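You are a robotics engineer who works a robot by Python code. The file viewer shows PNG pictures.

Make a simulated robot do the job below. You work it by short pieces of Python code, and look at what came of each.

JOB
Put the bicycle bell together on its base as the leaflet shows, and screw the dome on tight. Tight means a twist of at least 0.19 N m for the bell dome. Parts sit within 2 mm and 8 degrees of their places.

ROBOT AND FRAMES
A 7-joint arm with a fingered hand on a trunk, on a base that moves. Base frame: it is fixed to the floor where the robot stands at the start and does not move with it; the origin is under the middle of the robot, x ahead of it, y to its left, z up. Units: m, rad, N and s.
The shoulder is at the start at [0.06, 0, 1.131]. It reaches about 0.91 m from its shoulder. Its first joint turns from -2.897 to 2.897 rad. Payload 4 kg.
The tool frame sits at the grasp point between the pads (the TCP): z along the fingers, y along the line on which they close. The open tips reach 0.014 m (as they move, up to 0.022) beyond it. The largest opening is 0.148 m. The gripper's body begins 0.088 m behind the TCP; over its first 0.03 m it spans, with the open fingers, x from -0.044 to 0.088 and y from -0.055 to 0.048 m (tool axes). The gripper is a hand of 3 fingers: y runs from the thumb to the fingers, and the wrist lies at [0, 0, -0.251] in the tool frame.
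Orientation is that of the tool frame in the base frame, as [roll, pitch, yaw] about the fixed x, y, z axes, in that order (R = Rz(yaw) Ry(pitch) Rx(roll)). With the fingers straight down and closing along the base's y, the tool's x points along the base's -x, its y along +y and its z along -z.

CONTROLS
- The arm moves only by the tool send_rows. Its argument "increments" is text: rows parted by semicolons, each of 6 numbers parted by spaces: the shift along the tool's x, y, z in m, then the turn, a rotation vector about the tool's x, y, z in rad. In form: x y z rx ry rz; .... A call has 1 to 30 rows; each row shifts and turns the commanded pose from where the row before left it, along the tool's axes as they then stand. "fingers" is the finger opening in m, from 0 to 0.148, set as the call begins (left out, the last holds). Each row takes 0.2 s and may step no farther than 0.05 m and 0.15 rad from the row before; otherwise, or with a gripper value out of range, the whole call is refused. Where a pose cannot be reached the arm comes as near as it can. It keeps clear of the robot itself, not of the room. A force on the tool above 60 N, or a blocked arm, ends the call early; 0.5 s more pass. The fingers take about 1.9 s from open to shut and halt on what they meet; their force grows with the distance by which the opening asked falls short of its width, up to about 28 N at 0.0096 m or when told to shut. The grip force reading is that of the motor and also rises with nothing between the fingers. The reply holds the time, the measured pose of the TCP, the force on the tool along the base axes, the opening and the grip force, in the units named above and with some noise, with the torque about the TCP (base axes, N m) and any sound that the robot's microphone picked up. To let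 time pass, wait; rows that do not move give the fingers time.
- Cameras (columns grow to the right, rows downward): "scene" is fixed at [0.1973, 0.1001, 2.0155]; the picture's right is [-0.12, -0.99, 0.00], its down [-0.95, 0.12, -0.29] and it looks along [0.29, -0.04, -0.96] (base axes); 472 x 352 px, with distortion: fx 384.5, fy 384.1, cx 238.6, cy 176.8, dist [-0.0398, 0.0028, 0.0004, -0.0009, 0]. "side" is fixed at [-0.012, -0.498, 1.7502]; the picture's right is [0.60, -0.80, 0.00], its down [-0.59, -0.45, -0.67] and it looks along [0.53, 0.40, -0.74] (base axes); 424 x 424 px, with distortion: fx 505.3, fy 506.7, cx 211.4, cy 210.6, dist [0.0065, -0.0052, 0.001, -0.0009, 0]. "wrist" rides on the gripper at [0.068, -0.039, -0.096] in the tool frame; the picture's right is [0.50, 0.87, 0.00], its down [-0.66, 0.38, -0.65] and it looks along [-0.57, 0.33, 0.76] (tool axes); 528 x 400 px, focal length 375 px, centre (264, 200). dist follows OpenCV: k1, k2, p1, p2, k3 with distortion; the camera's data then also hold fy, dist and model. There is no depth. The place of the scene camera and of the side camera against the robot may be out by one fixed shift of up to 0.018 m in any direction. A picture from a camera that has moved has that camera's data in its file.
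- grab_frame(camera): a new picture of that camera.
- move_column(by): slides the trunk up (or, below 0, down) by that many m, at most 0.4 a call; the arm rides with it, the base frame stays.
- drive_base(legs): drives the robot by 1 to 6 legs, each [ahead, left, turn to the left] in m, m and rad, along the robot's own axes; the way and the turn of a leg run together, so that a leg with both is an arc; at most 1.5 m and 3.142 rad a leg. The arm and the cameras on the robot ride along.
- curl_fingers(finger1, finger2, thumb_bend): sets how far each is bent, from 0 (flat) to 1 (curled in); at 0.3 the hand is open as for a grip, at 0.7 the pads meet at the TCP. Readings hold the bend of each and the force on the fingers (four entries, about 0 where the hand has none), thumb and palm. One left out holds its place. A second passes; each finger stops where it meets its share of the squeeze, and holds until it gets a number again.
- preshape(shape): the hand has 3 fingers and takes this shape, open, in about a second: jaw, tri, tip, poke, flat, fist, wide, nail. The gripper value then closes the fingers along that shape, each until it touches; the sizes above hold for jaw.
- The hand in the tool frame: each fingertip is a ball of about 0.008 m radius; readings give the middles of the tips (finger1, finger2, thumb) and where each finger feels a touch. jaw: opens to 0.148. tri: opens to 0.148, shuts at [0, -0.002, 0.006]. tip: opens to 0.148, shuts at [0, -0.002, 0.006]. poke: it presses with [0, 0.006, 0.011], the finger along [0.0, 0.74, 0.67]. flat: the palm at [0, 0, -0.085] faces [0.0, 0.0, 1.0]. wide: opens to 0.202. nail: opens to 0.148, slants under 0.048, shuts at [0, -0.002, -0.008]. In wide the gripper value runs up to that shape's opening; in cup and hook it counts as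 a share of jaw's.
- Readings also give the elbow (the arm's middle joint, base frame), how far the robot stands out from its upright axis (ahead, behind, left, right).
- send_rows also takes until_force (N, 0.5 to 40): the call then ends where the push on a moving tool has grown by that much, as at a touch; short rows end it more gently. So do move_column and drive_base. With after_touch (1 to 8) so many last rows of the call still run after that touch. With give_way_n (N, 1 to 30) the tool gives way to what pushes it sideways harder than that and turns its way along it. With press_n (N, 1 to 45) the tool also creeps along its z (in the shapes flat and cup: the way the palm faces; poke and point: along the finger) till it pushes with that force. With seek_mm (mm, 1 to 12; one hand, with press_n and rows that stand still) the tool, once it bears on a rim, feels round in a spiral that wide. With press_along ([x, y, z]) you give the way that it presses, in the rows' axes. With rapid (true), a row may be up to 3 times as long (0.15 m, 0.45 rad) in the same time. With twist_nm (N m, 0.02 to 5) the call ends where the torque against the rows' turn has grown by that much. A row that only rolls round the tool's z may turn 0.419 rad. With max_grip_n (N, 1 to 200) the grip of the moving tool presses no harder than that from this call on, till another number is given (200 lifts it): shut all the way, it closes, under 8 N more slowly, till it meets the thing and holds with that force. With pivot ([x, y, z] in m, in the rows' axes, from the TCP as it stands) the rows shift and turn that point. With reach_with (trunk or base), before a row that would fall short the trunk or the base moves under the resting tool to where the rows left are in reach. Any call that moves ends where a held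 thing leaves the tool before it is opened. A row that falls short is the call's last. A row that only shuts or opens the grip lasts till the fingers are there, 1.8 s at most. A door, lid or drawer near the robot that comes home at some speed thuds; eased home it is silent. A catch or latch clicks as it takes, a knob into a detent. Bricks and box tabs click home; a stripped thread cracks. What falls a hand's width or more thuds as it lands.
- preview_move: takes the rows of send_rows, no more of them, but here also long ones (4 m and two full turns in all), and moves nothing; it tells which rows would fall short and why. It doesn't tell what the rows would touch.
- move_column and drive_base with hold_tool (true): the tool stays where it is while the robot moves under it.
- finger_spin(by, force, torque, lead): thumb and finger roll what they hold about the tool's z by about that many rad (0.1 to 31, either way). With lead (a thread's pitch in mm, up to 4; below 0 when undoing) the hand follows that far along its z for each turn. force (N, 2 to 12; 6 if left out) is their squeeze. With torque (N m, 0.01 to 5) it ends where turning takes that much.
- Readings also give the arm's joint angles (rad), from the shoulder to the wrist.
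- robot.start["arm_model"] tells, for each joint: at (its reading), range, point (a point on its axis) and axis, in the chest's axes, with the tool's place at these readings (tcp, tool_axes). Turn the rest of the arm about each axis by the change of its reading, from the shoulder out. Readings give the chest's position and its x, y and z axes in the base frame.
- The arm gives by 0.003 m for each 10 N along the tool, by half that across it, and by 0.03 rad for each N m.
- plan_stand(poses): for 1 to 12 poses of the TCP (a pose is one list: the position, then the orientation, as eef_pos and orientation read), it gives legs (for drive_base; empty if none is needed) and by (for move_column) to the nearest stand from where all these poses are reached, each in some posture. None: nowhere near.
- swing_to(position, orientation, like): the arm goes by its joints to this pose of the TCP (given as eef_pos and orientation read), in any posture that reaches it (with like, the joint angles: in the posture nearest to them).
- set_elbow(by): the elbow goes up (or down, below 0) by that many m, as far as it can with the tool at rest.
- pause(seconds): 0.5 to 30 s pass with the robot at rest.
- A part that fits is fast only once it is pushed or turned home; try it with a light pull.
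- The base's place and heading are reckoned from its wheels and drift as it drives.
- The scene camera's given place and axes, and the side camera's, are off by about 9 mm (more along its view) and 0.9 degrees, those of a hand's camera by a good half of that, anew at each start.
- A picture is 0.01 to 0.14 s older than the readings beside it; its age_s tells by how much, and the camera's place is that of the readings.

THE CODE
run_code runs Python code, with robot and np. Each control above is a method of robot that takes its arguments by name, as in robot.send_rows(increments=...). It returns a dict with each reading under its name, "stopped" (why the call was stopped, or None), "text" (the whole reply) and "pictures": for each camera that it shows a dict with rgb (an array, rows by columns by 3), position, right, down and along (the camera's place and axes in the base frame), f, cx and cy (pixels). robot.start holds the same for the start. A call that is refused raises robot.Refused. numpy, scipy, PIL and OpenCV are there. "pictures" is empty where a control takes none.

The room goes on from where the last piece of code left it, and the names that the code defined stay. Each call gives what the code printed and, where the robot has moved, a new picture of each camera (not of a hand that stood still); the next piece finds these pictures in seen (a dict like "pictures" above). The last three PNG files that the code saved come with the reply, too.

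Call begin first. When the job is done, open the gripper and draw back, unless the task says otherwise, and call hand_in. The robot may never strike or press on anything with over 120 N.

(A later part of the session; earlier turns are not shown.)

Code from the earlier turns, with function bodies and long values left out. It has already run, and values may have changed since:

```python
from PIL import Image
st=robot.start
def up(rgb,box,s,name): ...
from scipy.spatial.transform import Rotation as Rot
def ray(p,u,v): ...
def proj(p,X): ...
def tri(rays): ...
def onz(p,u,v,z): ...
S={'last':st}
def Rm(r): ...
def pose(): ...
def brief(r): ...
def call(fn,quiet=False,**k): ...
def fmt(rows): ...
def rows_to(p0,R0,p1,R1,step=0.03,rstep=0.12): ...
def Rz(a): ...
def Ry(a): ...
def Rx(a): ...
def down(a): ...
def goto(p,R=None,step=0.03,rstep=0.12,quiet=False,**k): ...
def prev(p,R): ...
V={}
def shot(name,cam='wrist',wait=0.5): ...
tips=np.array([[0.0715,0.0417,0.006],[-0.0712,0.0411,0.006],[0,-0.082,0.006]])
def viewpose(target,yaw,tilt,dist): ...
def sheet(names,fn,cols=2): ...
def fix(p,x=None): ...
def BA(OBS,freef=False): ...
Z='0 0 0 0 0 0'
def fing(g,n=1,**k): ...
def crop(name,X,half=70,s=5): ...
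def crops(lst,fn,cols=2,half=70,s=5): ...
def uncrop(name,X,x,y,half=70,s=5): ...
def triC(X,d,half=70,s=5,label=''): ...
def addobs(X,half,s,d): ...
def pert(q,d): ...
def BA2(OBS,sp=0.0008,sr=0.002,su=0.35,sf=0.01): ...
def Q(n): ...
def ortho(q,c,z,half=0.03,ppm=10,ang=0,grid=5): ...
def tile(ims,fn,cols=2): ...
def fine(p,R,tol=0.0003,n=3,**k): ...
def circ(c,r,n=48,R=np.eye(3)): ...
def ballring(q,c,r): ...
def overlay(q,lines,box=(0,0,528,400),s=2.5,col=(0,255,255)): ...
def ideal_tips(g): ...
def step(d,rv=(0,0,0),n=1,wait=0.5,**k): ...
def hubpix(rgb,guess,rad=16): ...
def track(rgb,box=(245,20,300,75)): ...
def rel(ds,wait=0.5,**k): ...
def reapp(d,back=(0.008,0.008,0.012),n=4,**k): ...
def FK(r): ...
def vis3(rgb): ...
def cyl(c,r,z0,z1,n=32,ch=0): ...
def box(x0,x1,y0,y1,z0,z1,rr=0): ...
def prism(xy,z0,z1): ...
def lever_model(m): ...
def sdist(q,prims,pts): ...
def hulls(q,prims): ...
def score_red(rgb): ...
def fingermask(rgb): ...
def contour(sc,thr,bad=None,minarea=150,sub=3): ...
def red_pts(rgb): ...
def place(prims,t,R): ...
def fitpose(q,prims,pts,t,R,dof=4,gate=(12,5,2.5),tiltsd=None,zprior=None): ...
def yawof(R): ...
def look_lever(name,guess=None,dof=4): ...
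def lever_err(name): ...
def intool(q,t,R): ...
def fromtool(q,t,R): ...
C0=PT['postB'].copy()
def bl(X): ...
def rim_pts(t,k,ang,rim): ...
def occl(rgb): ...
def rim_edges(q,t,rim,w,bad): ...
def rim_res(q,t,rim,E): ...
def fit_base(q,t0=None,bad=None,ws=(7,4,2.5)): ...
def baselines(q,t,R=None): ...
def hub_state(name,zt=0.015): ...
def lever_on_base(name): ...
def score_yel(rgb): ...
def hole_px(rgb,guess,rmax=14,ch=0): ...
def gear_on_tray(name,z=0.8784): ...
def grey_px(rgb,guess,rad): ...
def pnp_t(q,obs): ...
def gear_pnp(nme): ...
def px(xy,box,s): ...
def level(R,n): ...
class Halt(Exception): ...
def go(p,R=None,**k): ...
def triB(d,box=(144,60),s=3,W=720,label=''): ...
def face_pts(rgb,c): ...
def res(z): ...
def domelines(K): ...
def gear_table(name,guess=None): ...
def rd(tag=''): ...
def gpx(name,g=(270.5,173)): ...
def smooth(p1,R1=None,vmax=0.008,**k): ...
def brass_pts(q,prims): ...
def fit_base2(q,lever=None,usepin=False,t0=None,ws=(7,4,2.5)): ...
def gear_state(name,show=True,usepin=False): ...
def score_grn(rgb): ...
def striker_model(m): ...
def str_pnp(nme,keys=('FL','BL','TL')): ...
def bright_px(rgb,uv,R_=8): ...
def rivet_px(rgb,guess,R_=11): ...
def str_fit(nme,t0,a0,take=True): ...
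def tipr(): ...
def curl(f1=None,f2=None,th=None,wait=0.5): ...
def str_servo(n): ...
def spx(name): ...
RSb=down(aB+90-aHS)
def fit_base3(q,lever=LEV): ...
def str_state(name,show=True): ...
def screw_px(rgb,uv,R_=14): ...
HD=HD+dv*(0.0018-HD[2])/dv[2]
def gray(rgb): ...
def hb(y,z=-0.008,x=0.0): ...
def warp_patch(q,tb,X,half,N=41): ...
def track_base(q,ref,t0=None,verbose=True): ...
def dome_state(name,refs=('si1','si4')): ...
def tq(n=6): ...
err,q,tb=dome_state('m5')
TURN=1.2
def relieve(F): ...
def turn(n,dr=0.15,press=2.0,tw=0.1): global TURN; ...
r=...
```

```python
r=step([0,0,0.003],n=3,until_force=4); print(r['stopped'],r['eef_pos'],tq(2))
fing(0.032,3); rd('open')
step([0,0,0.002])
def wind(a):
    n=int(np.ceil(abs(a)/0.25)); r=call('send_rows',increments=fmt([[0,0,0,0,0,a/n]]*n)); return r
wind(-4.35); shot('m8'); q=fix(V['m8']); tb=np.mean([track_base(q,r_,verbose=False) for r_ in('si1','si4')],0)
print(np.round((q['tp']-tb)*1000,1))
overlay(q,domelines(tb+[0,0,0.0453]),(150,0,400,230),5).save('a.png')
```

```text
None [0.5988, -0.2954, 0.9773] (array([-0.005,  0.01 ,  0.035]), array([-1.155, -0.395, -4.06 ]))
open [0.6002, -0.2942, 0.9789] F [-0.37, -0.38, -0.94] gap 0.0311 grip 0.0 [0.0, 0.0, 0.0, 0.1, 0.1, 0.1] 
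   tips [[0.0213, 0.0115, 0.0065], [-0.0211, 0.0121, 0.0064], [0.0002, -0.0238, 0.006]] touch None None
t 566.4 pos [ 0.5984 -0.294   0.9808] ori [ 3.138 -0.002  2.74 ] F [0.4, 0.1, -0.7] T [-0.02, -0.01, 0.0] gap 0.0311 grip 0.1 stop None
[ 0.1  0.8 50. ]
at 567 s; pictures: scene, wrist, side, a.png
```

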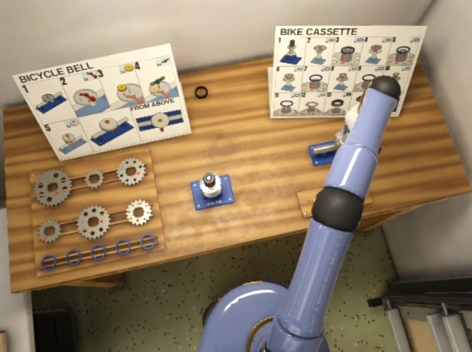

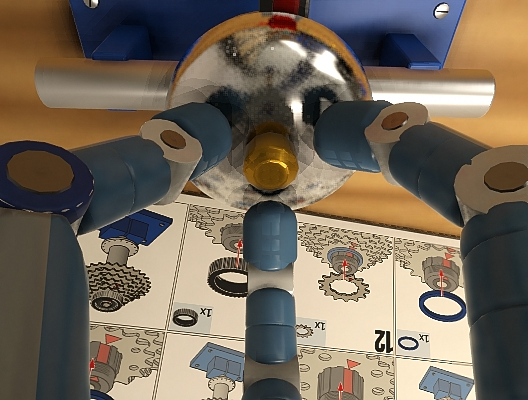

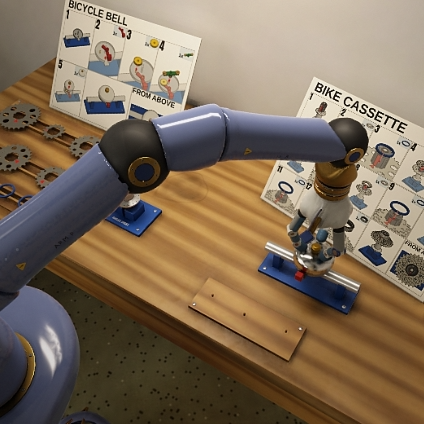

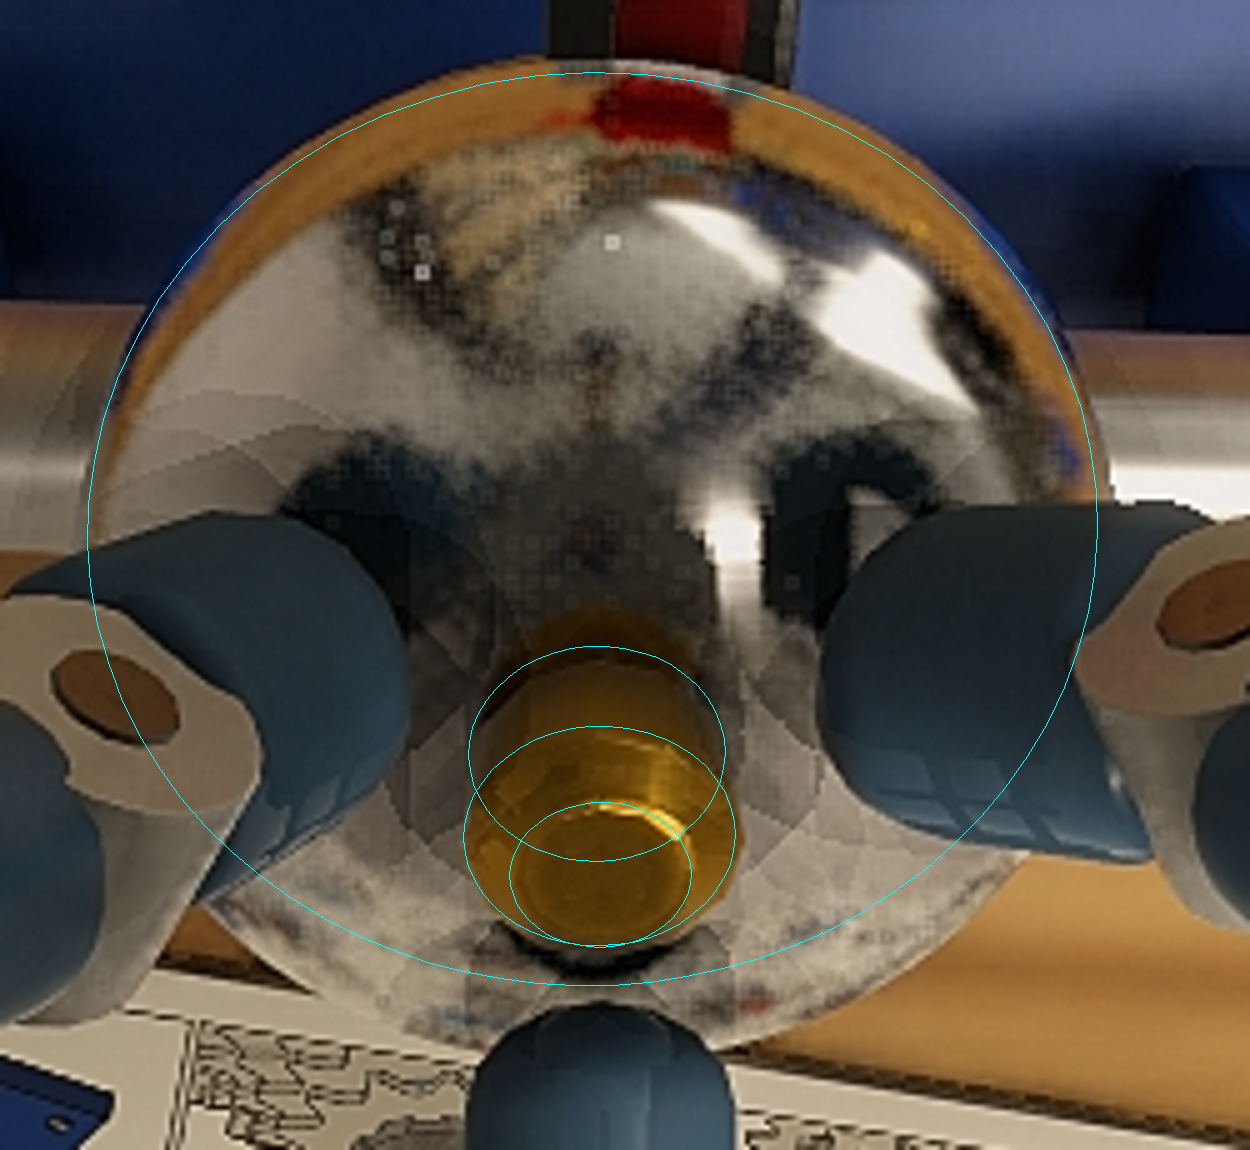

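```python
def base_now(name):
    shot(name); q=fix(V[name]); tb=np.mean([track_base(q,r_,verbose=False) for r_ in('si1','si4')],0); return q,tb
def regrip(name,g=7):
    q,tb=base_now(name); e=q['tp']+q['tR']@HD-tb; print('hover',np.round(e*1000,1))
    step([-e[0],-e[1],0],fingers=0.026)
    r=step([0,0,-0.012],n=12,until_force=2)
    q,tb=base_now(name+'t'); e=q['tp']+q['tR']@HD-tb; print('touch',np.round(e*1000,1),r['stopped'] is not None)
    step([-e[0]*.8,-e[1]*.8,0.0006]); fing(0.0,6,max_grip_n=g); print('grip',S['last']['finger forces'],tq(1))
def release_back():
    fing(0.032,3); step([0,0,0.003])
    a=np.radians((yawof(RSb)-yawof(pose()[1]))%360)
    if a>5.5: a-=2*np.pi
    if abs(a)>0.02: wind(-a)
    p0,R0=pose()
    if np.linalg.norm(Rot.from_matrix(R0.T@RSb).as_rotvec())>0.006: goto(p0,RSb,quiet=True)
def stroke(name):
    regrip(name)
    for i in range(4):
        r=turn(8)
        if r['stopped']: return r
    release_back(); return r
r=stroke('n1')
```

```text
hover [ 0.1  1.1 48.2]
touch [ 0.6 -0.  44. ] True
grip [6.5, 6.8, 0.1, 0.1, 8.4, 0.1] (array([ 0.04,  0.03, -0.02]), array([-2.05, -0.15,  0.81]))
turned 1.2 total 5.55 [0.5979, -0.2942, 0.9773] T [ 0.037 -0.023  0.047] F [0.3 2.8 1.2] [8.9, 7.5, 0.0, 0.0, 6.8, 0.1] None ["joints allow a turn about the tool's z of: [3.84, -2.618]"]
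turned 1.2 total 6.75 [0.5994, -0.2948, 0.976] T [ 0.01 -0.02  0.04] F [2.8 2.6 1.2] [7.8, 6.2, 0.0, 0.1, 8.1, 0.0] None ["joints allow a turn about the tool's z of: [2.618, -3.84]"]
turned 1.2 total 7.95 [0.5995, -0.2939, 0.9759] T [-0.08  -0.03   0.037] F [ 3.5 -2.5  2.5] [10.0, 5.4, 0.1, 0.0, 7.9, 0.0] None ["joints allow a turn about the tool's z of: [1.396, -5.061]"]
turned 1.2 total 9.15 [0.5997, -0.2954, 0.9756] T [-0.043  0.007  0.04 ] F [ 0.1 -2.9  3.6] [8.5, 6.6, 0.1, 0.0, 9.2, 0.1] None ["joints allow a turn about the tool's z of: [0.175, -6.283]"]
t 596.2 pos [ 0.6012 -0.2939  0.9783] ori [ 3.137 -0.005  2.749] F [0.4, -0.7, 0.2] T [0.02, -0.01, -0.01] gap 0.0324 grip 0.0 stop None
at 597 s; pictures: scene, wrist, side
```

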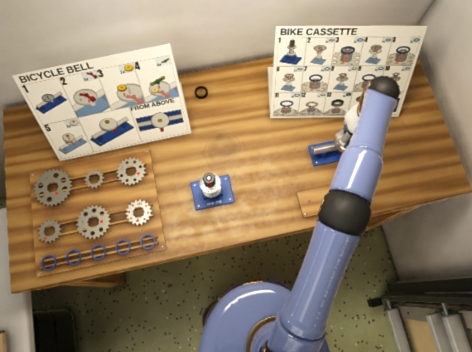

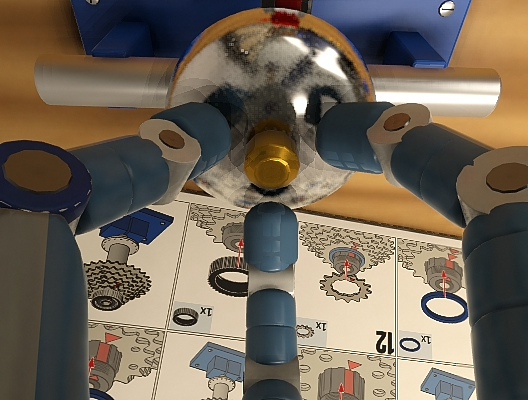

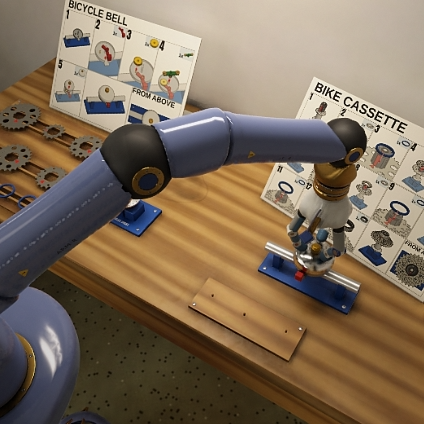

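```python
r=stroke('n2'); print(S['last']['joint angles'],S['last']['elbow'])
```

```text
hover [ 1.5  0.7 46.5]
touch [ 0.6 -0.2 43.6] True
grip [6.1, 6.7, 0.0, 0.1, 6.1, 0.0] (array([-0.01, -0.07, -0.05]), array([-0.25,  0.05, -0.12]))
turned 1.2 total 10.35 [0.5991, -0.2941, 0.9752] T [-0.02   0.003  0.047] F [-0.6  0.7  0.7] [6.6, 7.8, 0.0, 0.1, 7.0, 0.0] None ["joints allow a turn about the tool's z of: [3.84, -2.618]"]
turned 1.2 total 11.55 [0.5994, -0.2949, 0.9749] T [-0.     0.04   0.057] F [0.6 2.3 0.6] [5.2, 6.9, 0.0, 0.0, 8.2, 0.0] None ["joints allow a turn about the tool's z of: [2.618, -3.84]"]
turned 1.2 total 12.75 [0.5996, -0.2945, 0.9746] T [-0.037 -0.027  0.04 ] F [ 3.4 -0.3  1.4] [8.2, 5.2, 0.1, 0.0, 8.0, 0.1] None ["joints allow a turn about the tool's z of: [1.396, -5.061]"]
turned 1.2 total 13.96 [0.6, -0.295, 0.9752] T [0.04 0.02 0.03] F [-0.  -0.5  3.9] [6.4, 10.0, 0.0, 0.0, 7.4, 0.1] None ["joints allow a turn about the tool's z of: [0.175, -6.283]"]
t 625.8 pos [ 0.6005 -0.2945  0.977 ] ori [-3.141  0.004  2.739] F [0.7, -0.4, 0.0] T [-0.01, 0.01, 0.04] gap 0.0325 grip 0.0 stop None
[0.501, 0.953, 0.0, 0.942, 0.002, 1.244, -1.669] [0.3214, -0.1401, 1.2966]
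at 626 s; pictures: scene, wrist, side
```

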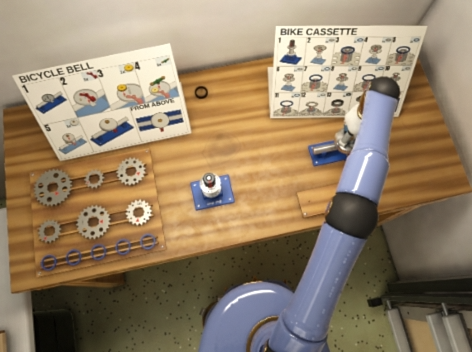

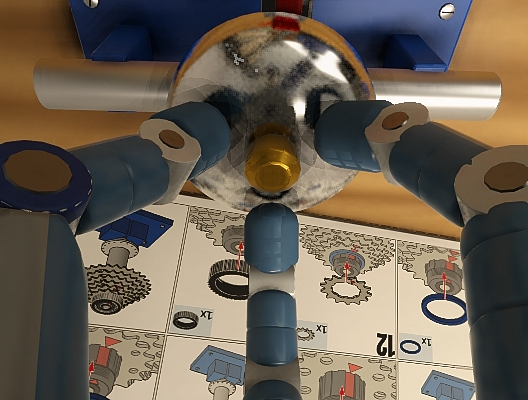

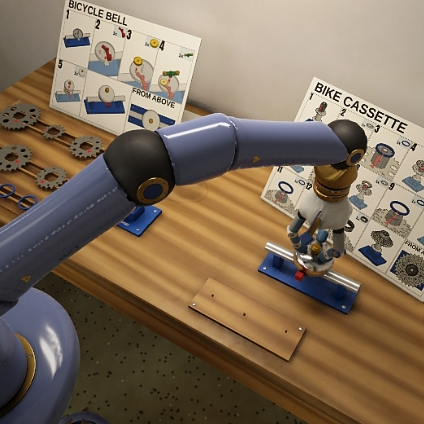

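```python
r=stroke('n3'); print(r['text'])
```

```text
hover [ 0.7  0.7 45.2]
touch [ 0.1  0.1 43. ] True
grip [6.7, 9.0, 0.0, 0.1, 8.0, 0.1] (array([-0.04, -0.06,  0.02]), array([ 1.38, -0.4 ,  2.82]))
turned 1.2 total 15.15 [0.5985, -0.2949, 0.9757] T [ 0.03  -0.007  0.047] F [-0.5 -0.1  3.4] [9.2, 8.2, 0.0, 0.1, 8.9, 0.1] None ["joints allow a turn about the tool's z of: [3.84, -2.793]"]
turned 1.2 total 16.35 [0.5985, -0.2946, 0.9756] T [0.04  0.    0.043] F [0.4 3.6 2.5] [8.2, 6.5, 0.0, 0.1, 10.4, 0.0] None ["joints allow a turn about the tool's z of: [2.618, -4.014]"]
turned 1.2 total 17.55 [0.5996, -0.294, 0.9765] T [-0.003  0.043  0.05 ] F [ 1.  -0.4  3.4] [9.0, 8.2, 0.1, 0.0, 8.7, 0.1] None ["joints allow a turn about the tool's z of: [1.396, -5.061]"]
turned 1.19 total 18.75 [0.5983, -0.2941, 0.9741] T [0.023 0.02  0.033] F [-0.1 -0.5  0.6] [8.4, 6.9, 0.0, 0.0, 8.3, 0.0] None ["joints allow a turn about the tool's z of: [0.175, -6.283]"]
t 654.9 pos [ 0.5995 -0.2941  0.9789] ori [3.136 0.003 2.736] F [0.0, 0.7, -0.2] T [0.01, 0.0, 0.01] gap 0.0331 grip 0.0 stop None
time: 646.3
eef_pos: [0.5983, -0.2941, 0.9741]
orientation: [-3.138, -0.005, -2.061]
ft_force: [0.0, -0.1, 0.6]
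ft_torque: [0.01, 0.02, 0.01]
finger_gap: 0.011
finger_force: 7.3
shape: tip
bend: [0.66, 0.66, 0.67]
finger forces: [8.4, 6.9, 0.0, 0.1, 8.2, 0.0]
fingertips: [[0.0131, 0.0071, 0.0062], [-0.0133, 0.0073, 0.0051], [-0.0005, -0.0142, 0.0056]]
touch: [[0.0096, 0.0046, 0.008], [-0.0088, 0.0054, 0.0082], [-0.0003, -0.009, 0.0065]]
joint angles: [0.168, 1.075, -0.803, 0.942, 0.703, 1.349, 2.826]
elbow: [0.3594, -0.0757, 1.2707]
joints allow a turn about the tool's z of: [0.175, -6.283]
trunk travel left (down, up): [-0.566, 0.024]
robot x, y, heading: [0.0, 0.0044, -0.001]
stands out: [0.656, 0.285, 0.326, 0.403]
chest position: [0.0003, 0.0008, 1.1305]
chest axes: [[1.0, 0.0, -0.0001], [0.0, 1.0, 0.0], [0.0001, 0.0, 1.0]]
at 655 s; pictures: scene, wrist, side
```

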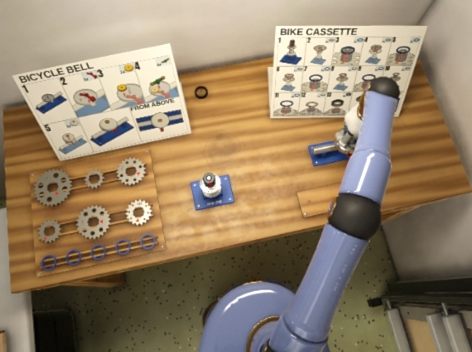

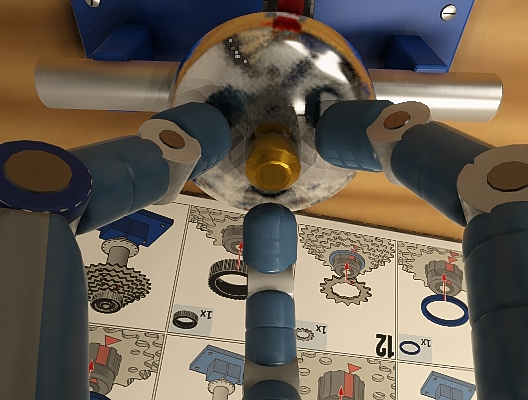

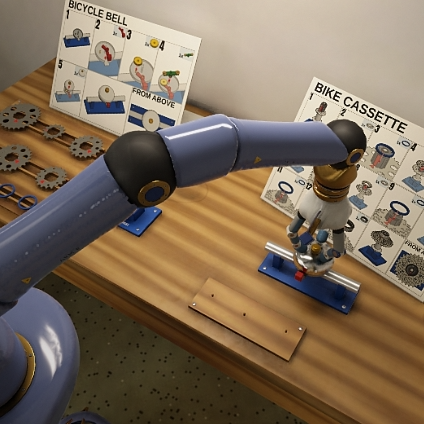

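```python
def rimheight(name):
    q=fix(V[name]); tb=np.mean([track_base(q,r_,verbose=False) for r_ in('si1','si4')],0)
    ims=overlay(q,[circ(tb+[0,0,h],0.0402,180) for h in(0.005,0.010)],(200,0,340,60),8); return ims
r=stroke('n4'); 
tile([rimheight(n) for n in['m8','n3','n4']],'a.png',1)
```

```text
hover [ 0.6  0.1 45.3]
touch [-0.   0.4 42.1] True
grip [7.0, 8.6, 0.1, 0.1, 6.6, 0.1] (array([-0.01, -0.03, -0.02]), array([0.76, 0.84, 2.34]))
turned 1.2 total 19.95 [0.5999, -0.2958, 0.9737] T [0.003 0.01  0.033] F [0.1 0.2 0.6] [6.8, 6.4, 0.0, 0.1, 6.8, 0.0] None ["joints allow a turn about the tool's z of: [3.84, -2.793]"]
turned 1.2 total 21.15 [0.6002, -0.2957, 0.9738] T [-0.02  -0.023  0.043] F [ 2.7 -0.5  1. ] [8.1, 6.5, 0.0, 0.1, 5.7, 0.0] None ["joints allow a turn about the tool's z of: [2.618, -4.014]"]
turned 1.2 total 22.35 [0.6001, -0.2963, 0.9734] T [0.017 0.03  0.03 ] F [ 0.2 -0.3  2.8] [7.3, 8.5, 0.0, 0.0, 6.7, 0.0] None ["joints allow a turn about the tool's z of: [1.396, -5.236]"]
turned 1.2 total 23.55 [0.5999, -0.2962, 0.9734] T [0.007 0.043 0.053] F [-2.8  0.3  3.3] [8.2, 8.3, 0.0, 0.0, 5.8, 0.0] None ["joints allow a turn about the tool's z of: [0.175, -6.283]"]
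t 685.4 pos [ 0.599  -0.2956  0.9756] ori [-3.133  0.007  2.743] F [-0.5, -0.5, -0.5] T [0.01, -0.01, -0.02] gap 0.031 grip 0.0 stop None
at 686 s; pictures: scene, wrist, side, a.png
```

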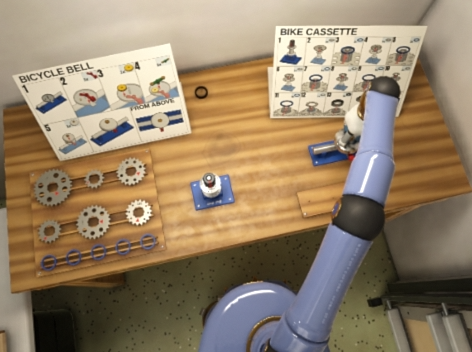

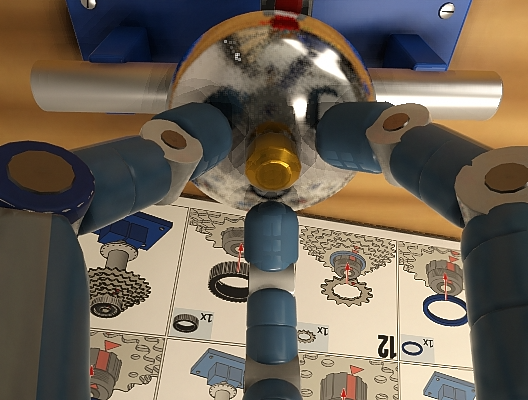

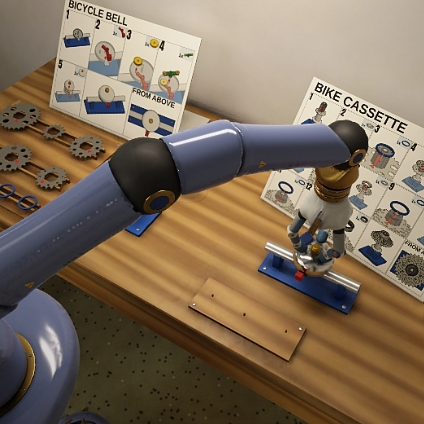

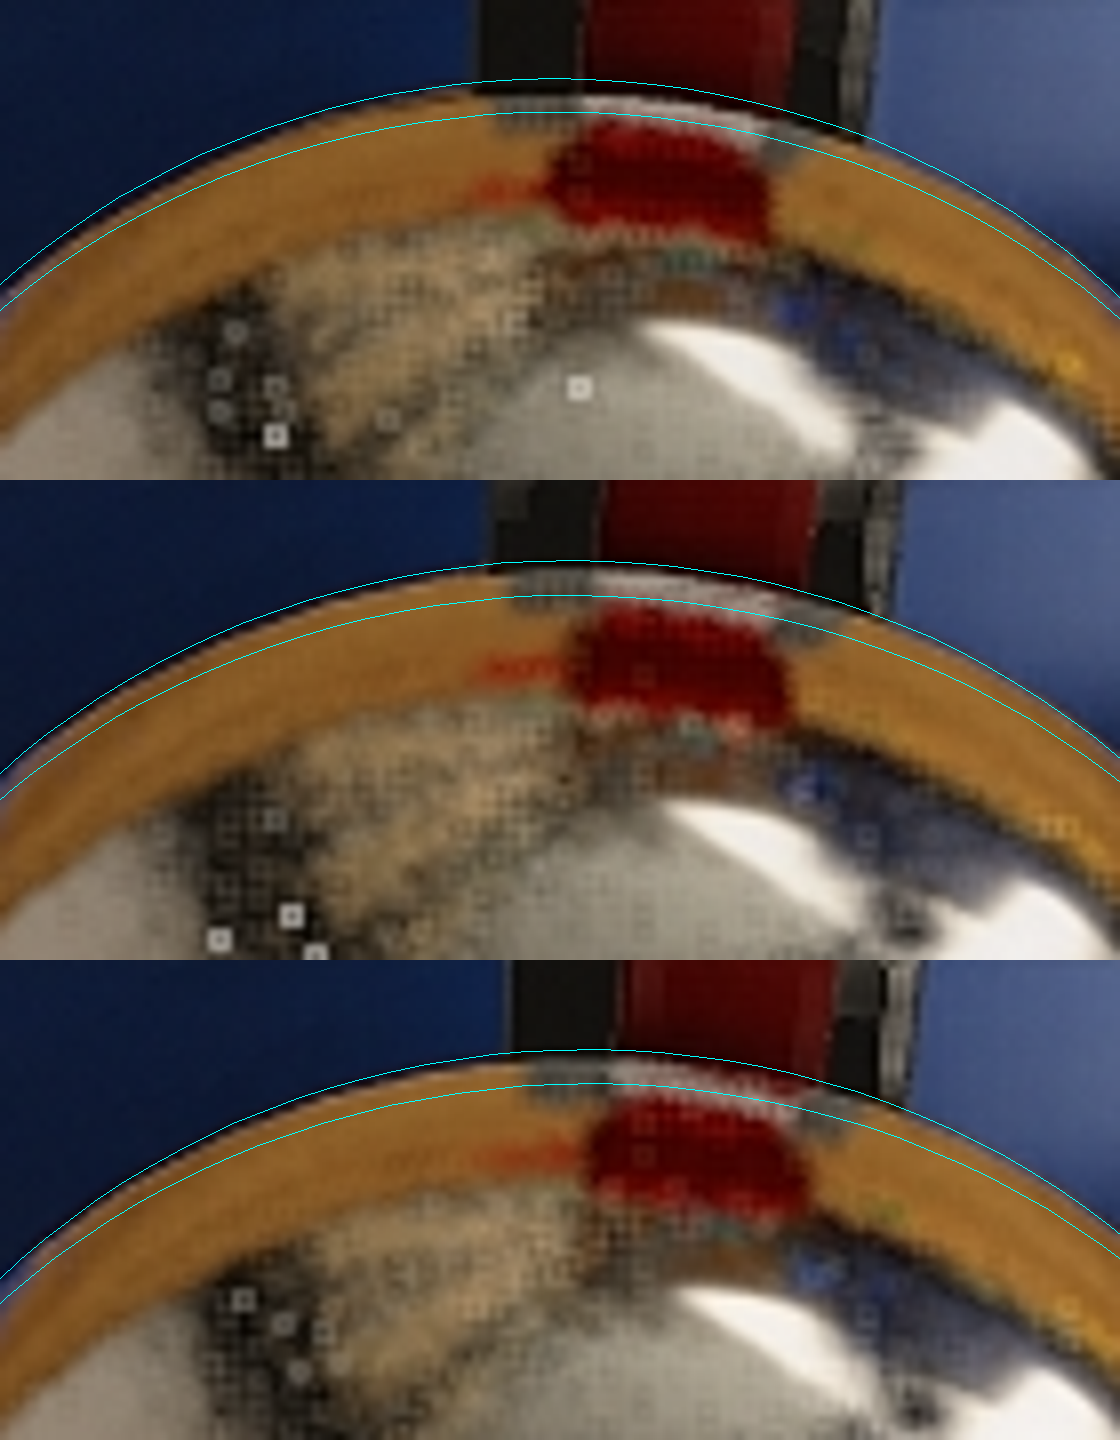

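```python
print(S['last']['orientation']); r=stroke('n5'); print(r['text'])
```

```text
[3.137, -0.002, 2.734]
hover [ 1.7  0.1 44. ]
touch [-0.1 -0.3 41.4] True
grip [7.3, 7.3, 0.0, 0.1, 5.4, 0.1] (array([ 0.04, -0.01,  0.02]), array([ 0.88,  1.17, -0.29]))
turned 1.2 total 24.75 [0.598, -0.2948, 0.9739] T [-0.007 -0.04   0.037] F [0.1 0.3 2.7] [8.1, 8.6, 0.0, 0.0, 6.1, 0.0] None ["joints allow a turn about the tool's z of: [3.84, -2.793]"]
turned 1.2 total 25.95 [0.5986, -0.2939, 0.973] T [-0.007 -0.007  0.137] F [1.9 2.1 2.8] [9.4, 8.0, 0.0, 0.0, 6.2, 0.1] None ["joints allow a turn about the tool's z of: [2.618, -4.014]"]
turned 1.2 total 27.15 [0.6004, -0.2927, 0.9736] T [-0.01  -0.003  0.127] F [1.9 2.1 3. ] [9.8, 6.9, 0.0, 0.1, 6.7, 0.1] None ["joints allow a turn about the tool's z of: [1.396, -5.236]"]
turned 1.19 total 28.34 [0.6003, -0.2938, 0.9727] T [-0.037  0.07   0.133] F [ 3.  -4.   3.7] [12.2, 5.8, 0.0, 0.0, 5.9, 0.0] None ["joints allow a turn about the tool's z of: [0.175, -6.283]"]
t 716.2 pos [ 0.5999 -0.2936  0.9746] ori [ 3.14  -0.001  2.74 ] F [-0.5, -0.1, 0.9] T [-0.01, 0.01, -0.01] gap 0.0308 grip 0.0 stop None
time: 706.8
eef_pos: [0.6003, -0.2938, 0.9727]
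orientation: [3.137, -0.001, -2.059]
ft_force: [2.8, -4.0, 3.7]
ft_torque: [-0.02, 0.04, 0.17]
finger_gap: 0.0152
finger_force: 7.0
shape: tip
bend: [0.66, 0.67, 0.66]
finger forces: [11.2, 5.0, 0.0, 0.0, 7.1, 0.0]
fingertips: [[0.0151, 0.006, 0.0066], [-0.0144, 0.0034, 0.0051], [0.0003, -0.0142, 0.0052]]
touch: [[0.0092, 0.0063, 0.008], [-0.0083, 0.0029, 0.0049], [0.0011, -0.0091, 0.0046]]
joint angles: [0.204, 1.063, -0.709, 0.927, 0.621, 1.335, 2.859]
elbow: [0.3566, -0.0847, 1.2718]
joints allow a turn about the tool's z of: [0.175, -6.283]
trunk travel left (down, up): [-0.568, 0.022]
robot x, y, heading: [0.0, 0.0044, -0.001]
stands out: [0.658, 0.285, 0.326, 0.403]
chest position: [0.0016, -0.0002, 1.1321]
chest axes: [[1.0, -0.0001, -0.0001], [0.0001, 1.0, 0.0003], [0.0001, -0.0003, 1.0]]
at 716 s; pictures: scene, wrist, side
```

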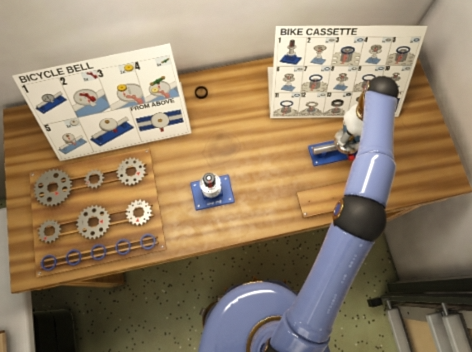

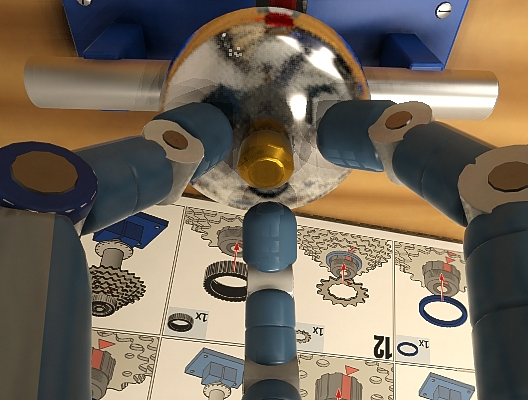

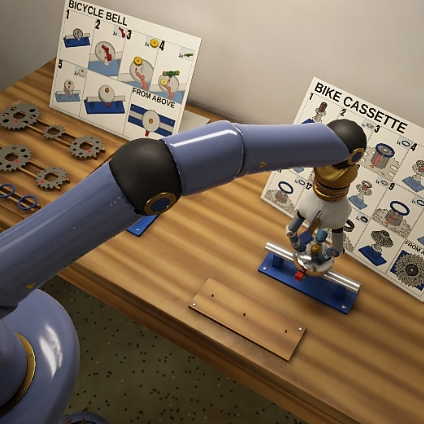

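```python
T0_,F0_=tq(8); print('baseline',T0_,F0_)
regrip('n6',g=16); rd()
T_,F=tq(4); print('gripped',T_,F)
shot('t_0',wait=0)
tot=0
for i in range(14):
    r=call('send_rows',quiet=True,increments='0 0 0 0 0 0.02; 0 0 0 0 0 0.02',twist_nm=0.2); tot+=0.04
    T_,F=tq(4); print(round(tot,2),'Tz',round(T_[2]-T0_[2],3),np.round(T_[:2],2),np.round(F,1),S['last']['finger forces'],S['last']['orientation'][2],r['stopped'],[l for l in r['text'].split('\n') if 'sound' in l])
    if T_[2]-T0_[2]>0.25 or r['stopped']: break
shot('t_1',wait=0)
tile([overlay(fix(V[n]),[],(215,110,335,230),5) for n in['t_0','t_1']],'a.png',2)
```

```text
baseline [ 0.0037 -0.0025  0.    ] [-0.1088  0.0262  0.02  ]
hover [ 1.6  2.8 43.8]
touch [-0.1 -0.3 41.1] True
grip [9.0, 9.5, 0.0, 0.0, 8.9, 0.1] (array([-0.02,  0.  , -0.02]), array([ 0.04, -0.13,  0.02]))
 [0.5988, -0.2956, 0.9729] F [0.04, -0.13, 0.02] gap 0.0162 grip 11.6 [8.9, 9.6, 0.0, 0.0, 8.6, 0.1] 
   tips [[0.0129, 0.0087, 0.0051], [-0.0129, 0.0069, 0.0039], [0.0005, -0.0132, 0.0056]] touch [[0.0083, 0.0063, 0.0048], [-0.0089, 0.0052, 0.0057], [0.0002, -0.0093, 0.0047]] None
gripped [0.005  0.005  0.0275] [-0.2925 -0.5575  0.0725]
0.04 Tz 0.032 [-0.02 -0.02] [-0.9 -0.3 -2.4] [13.3, 12.7, 0.0, 0.0, 11.9, 0.0] 2.698 None []
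0.08 Tz 0.062 [-0. -0.] [-1.1 -2.5  0.1] [13.4, 13.1, 0.0, 0.2, 12.4, 0.1] 2.658 None []
0.12 Tz 0.075 [-0.01  0.01] [-1.4 -1.9 -2.1] [12.7, 13.1, 0.1, 0.0, 11.2, 0.1] 2.613 None []
0.16 Tz 0.09 [0.01 0.01] [-1.6  0.2 -2.2] [13.3, 12.7, 0.0, 0.0, 11.1, 0.1] 2.575 None []
0.2 Tz 0.125 [0.02 0.02] [-0.2  0.7 -0.1] [13.1, 13.2, 0.0, 0.0, 12.0, 0.0] 2.54 None []
0.24 Tz 0.122 [-0.02  0.  ] [ 2.6  0.5 -1.7] [12.2, 13.7, 0.0, 0.0, 12.4, 0.0] 2.5 None []
0.28 Tz 0.162 [-0.02 -0.02] [ 2.4 -0.3 -1.5] [12.1, 13.1, 0.0, 0.0, 13.0, 0.0] 2.462 None []
0.32 Tz 0.197 [-0.02 -0.02] [ 2.6  0.1 -1.4] [12.4, 13.4, 0.1, 0.1, 13.3, 0.0] 2.423 None []
0.36 Tz 0.18 [-0.02 -0.02] [ 2.3  0.1 -1.6] [12.6, 13.8, 0.0, 0.0, 12.8, 0.0] 2.38 None []
0.4 Tz 0.218 [-0.02 -0.  ] [ 2.9  0.9 -1.8] [12.7, 14.1, 0.0, 0.0, 12.5, 0.1] 2.343 None []
0.44 Tz 0.23 [0. 0.] [-1.1  0.5 -2.2] [13.1, 13.1, 0.1, 0.0, 13.7, 0.0] 2.298 None []
0.48 Tz 0.24 [-0.02 -0.  ] [ 2.  -0.1 -1.9] [12.8, 14.6, 0.1, 0.1, 12.8, 0.0] 2.263 None []
0.52 Tz 0.248 [-0.03 -0.  ] [ 2.3  0.2 -2. ] [12.8, 15.1, 0.0, 0.1, 12.8, 0.0] 2.221 None []
0.56 Tz 0.295 [ 0.01 -0.  ] [-0.4  0.6  0. ] [14.0, 14.8, 0.0, 0.1, 14.3, 0.1] 2.183 None []
at 769 s; pictures: scene, wrist, side, a.png
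```

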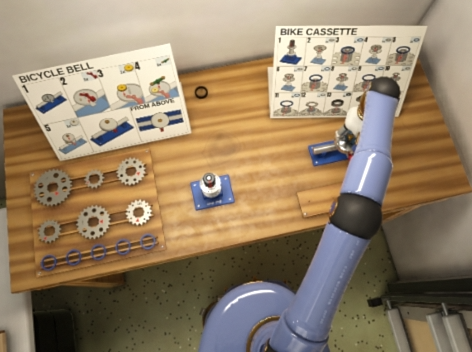

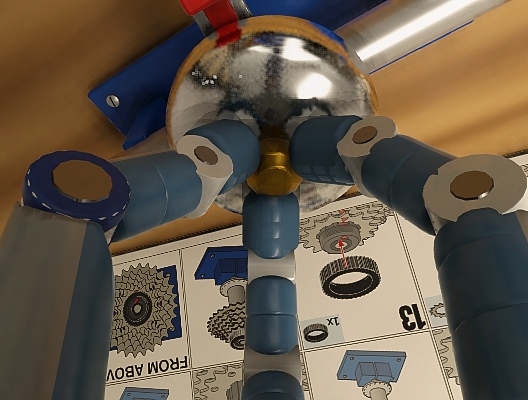

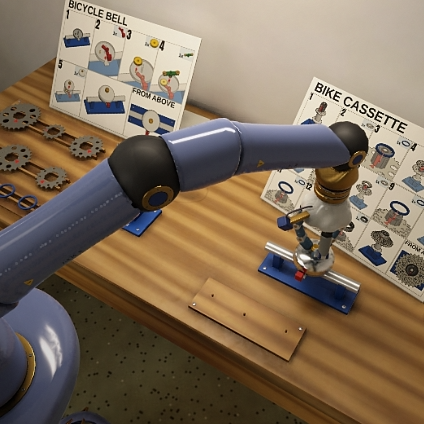

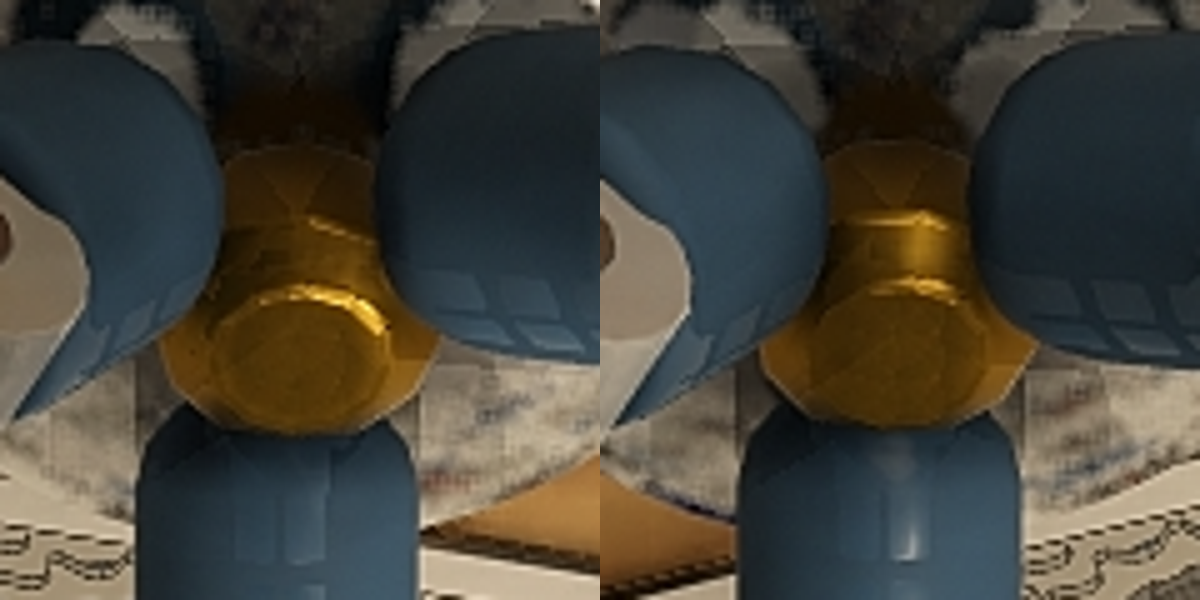

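```python
T_,F=tq(10); print('held twist',T_-T0_,F); print(S['last']['text'])
r=fing(0.034,4); rd('open'); print(tq(4))
r=step([0,0,0.03],n=5); brief(r)
fing(0.10,2)
for nm,(y,t,d) in {'f1':(-115,-28,0.21),'f2':(-115,20,0.23),'f3':(-25,-28,0.21)}.items():
    tp,R=viewpose(C0+[-0.008,0,0.022],y,t,d); tt=tp+(tips*[0.72,0.72,1])@R.T; print(tp,tt[:,2].min())
    go(pose()[0]*[1,1,0]+[0,0,1.045],quiet=True); go(tp*[1,1,0]+[0,0,1.045],R,quiet=True); go(tp,R); shot(nm)
tile([overlay(fix(V[n]),[],(130,90,400,280),4) for n in['f1','f3']],'a.png',1)
overlay(fix(V['f2']),[],(130,70,400,300),4).save('b.png')
```

```text
held twist [ 0.0003 -0.0115  0.274 ] [-0.612  0.567 -0.15 ]
time: 774.1
eef_pos: [0.5987, -0.2952, 0.9731]
orientation: [3.141, -0.01, 2.182]
ft_force: [-0.3, 0.3, 0.8]
mean force: [-0.79, 0.18, 0.07]
ft_torque: [-0.01, 0.01, 0.26]
finger_gap: 0.0164
finger_force: 15.8
shape: tip
bend: [0.67, 0.67, 0.66]
finger forces: [13.9, 14.7, 0.1, 0.0, 14.4, 0.0]
fingertips: [[0.0126, 0.0078, 0.0045], [-0.0131, 0.0074, 0.0051], [0.0006, -0.0132, 0.0047]]
touch: [[0.008, 0.0061, 0.0056], [-0.0083, 0.0044, 0.005], [0.0009, -0.0089, 0.0052]]
joint angles: [0.538, 0.97, 0.079, 0.929, -0.065, 1.255, -1.084]
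elbow: [0.3174, -0.148, 1.2906]
trunk travel left (down, up): [-0.568, 0.022]
robot x, y, heading: [0.0, 0.0044, -0.001]
stands out: [0.656, 0.285, 0.326, 0.348]
chest position: [0.0017, -0.0, 1.132]
chest axes: [[1.0, 0.0, -0.0003], [0.0, 1.0, 0.0001], [0.0003, -0.0001, 1.0]]
open [0.5977, -0.2958, 0.9744] F [0.09, 0.27, -0.44] gap 0.0341 grip 0.1 [0.0, 0.0, 0.0, 0.1, 0.0, 0.1] 
   tips [[0.0223, 0.0122, 0.0059], [-0.0211, 0.0122, 0.0047], [-0.0007, -0.0258, 0.0059]] touch None None
(array([-0.0075, -0.02  ,  0.005 ]), array([-0.0825,  0.0175, -0.0175]))
t 779.7 pos [ 0.5986 -0.2961  1.0039] ori [-3.141 -0.009  2.174] F [0.0, -0.4, 0.1] T [0.02, 0.01, 0.03] gap 0.0335 grip 0.0 stop None
[ 0.5838 -0.2139  0.9815] 0.9623189722991874
t 786.5 pos [ 0.5842 -0.21    0.9824] ori [2.883 0.423 1.074] F [-0.4, 0.4, -0.5] T [-0.01, -0.02, -0.04] gap 0.0985 grip 0.1 stop None
[ 0.5874 -0.2547  1.0514] 1.0254692870116546
t 790.2 pos [ 0.5877 -0.2546  1.0519] ori [-2.962 -0.301  1.103] F [-0.4, 0.4, -0.5] T [0.0, 0.0, -0.01] gap 0.0985 grip 0.0 stop None
[ 0.5095 -0.3021  0.9815] 0.9623189722991874
t 795.9 pos [ 0.5093 -0.3036  0.9802] ori [2.879 0.421 2.653] F [-0.7, 0.2, 0.8] T [0.02, -0.01, -0.03] gap 0.0985 grip 0.0 stop None
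at 796 s; pictures: scene, wrist, side, a.png, b.png
```

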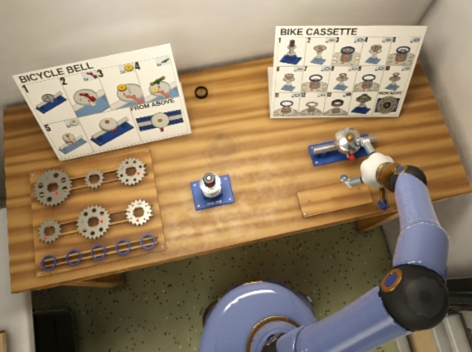

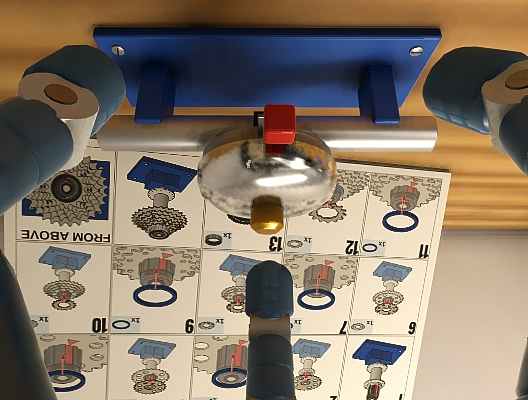

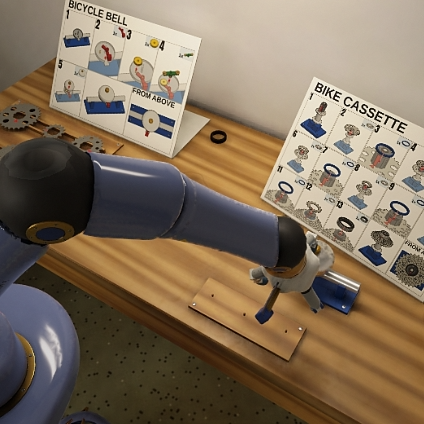

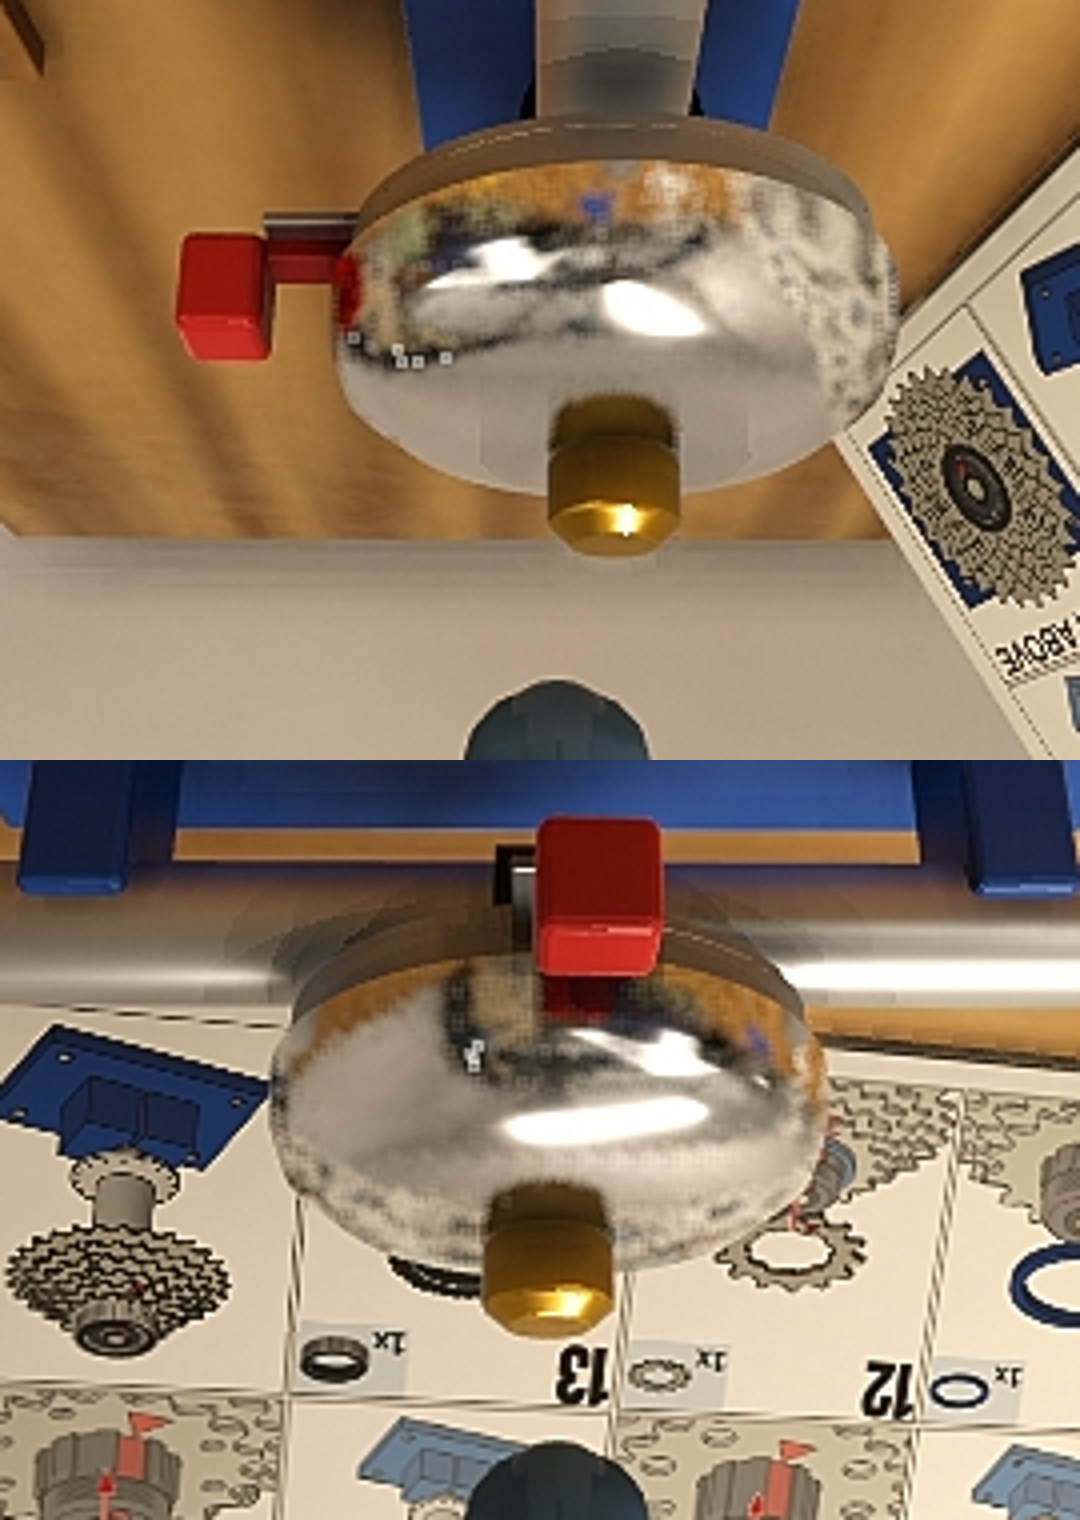

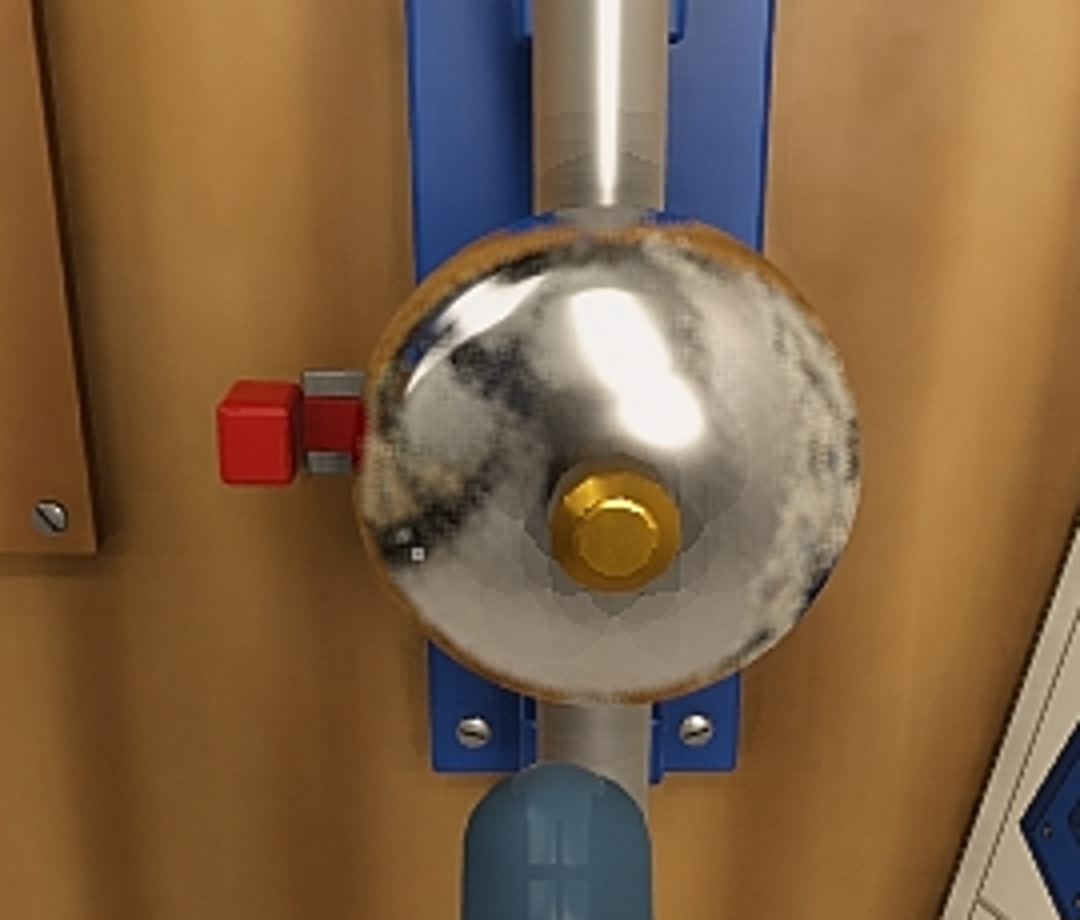

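```python
print(S['last']['elbow'],S['last']['stands out'])
go(pose()[0]+[-0.02,0,0.10]); go([0.40,-0.26,1.17],down(-10),fingers=0.148); go([0.27,-0.27,1.20],down(0))
print(S['last']['elbow'],S['last']['stands out'],S['last']['finger_gap'])
a=st['pictures']['scene']['rgb']; b=robot.grab_frame(camera='scene')['pictures']['scene']['rgb']
tile([Image.fromarray(x).crop((0,20,472,290)).resize((1180,675),Image.BICUBIC) for x in(a,b)],'a.png',1)
```

```text
[0.1706, -0.1806, 1.4] [0.574, 0.285, 0.326, 0.382]
t 797.6 pos [ 0.4908 -0.3032  1.0805] ori [2.881 0.423 2.651] F [0.3, -0.4, 0.0] T [-0.01, -0.03, 0.03] gap 0.0985 grip 0.1 stop None
t 799.0 pos [ 0.3966 -0.258   1.1712] ori [-3.139 -0.001  2.964] F [-0.3, 0.1, -0.1] T [-0.01, 0.02, -0.04] gap 0.1484 grip 0.0 stop None
t 800.6 pos [ 0.272  -0.2694  1.1995] ori [ 3.136 -0.002 -3.141] F [0.5, 0.2, 0.2] T [0.0, -0.02, -0.02] gap 0.1484 grip 0.1 stop None
[0.0745, -0.0142, 1.4724] [0.354, 0.285, 0.326, 0.362] 0.1484
at 801 s; pictures: scene, wrist, side, a.png
```

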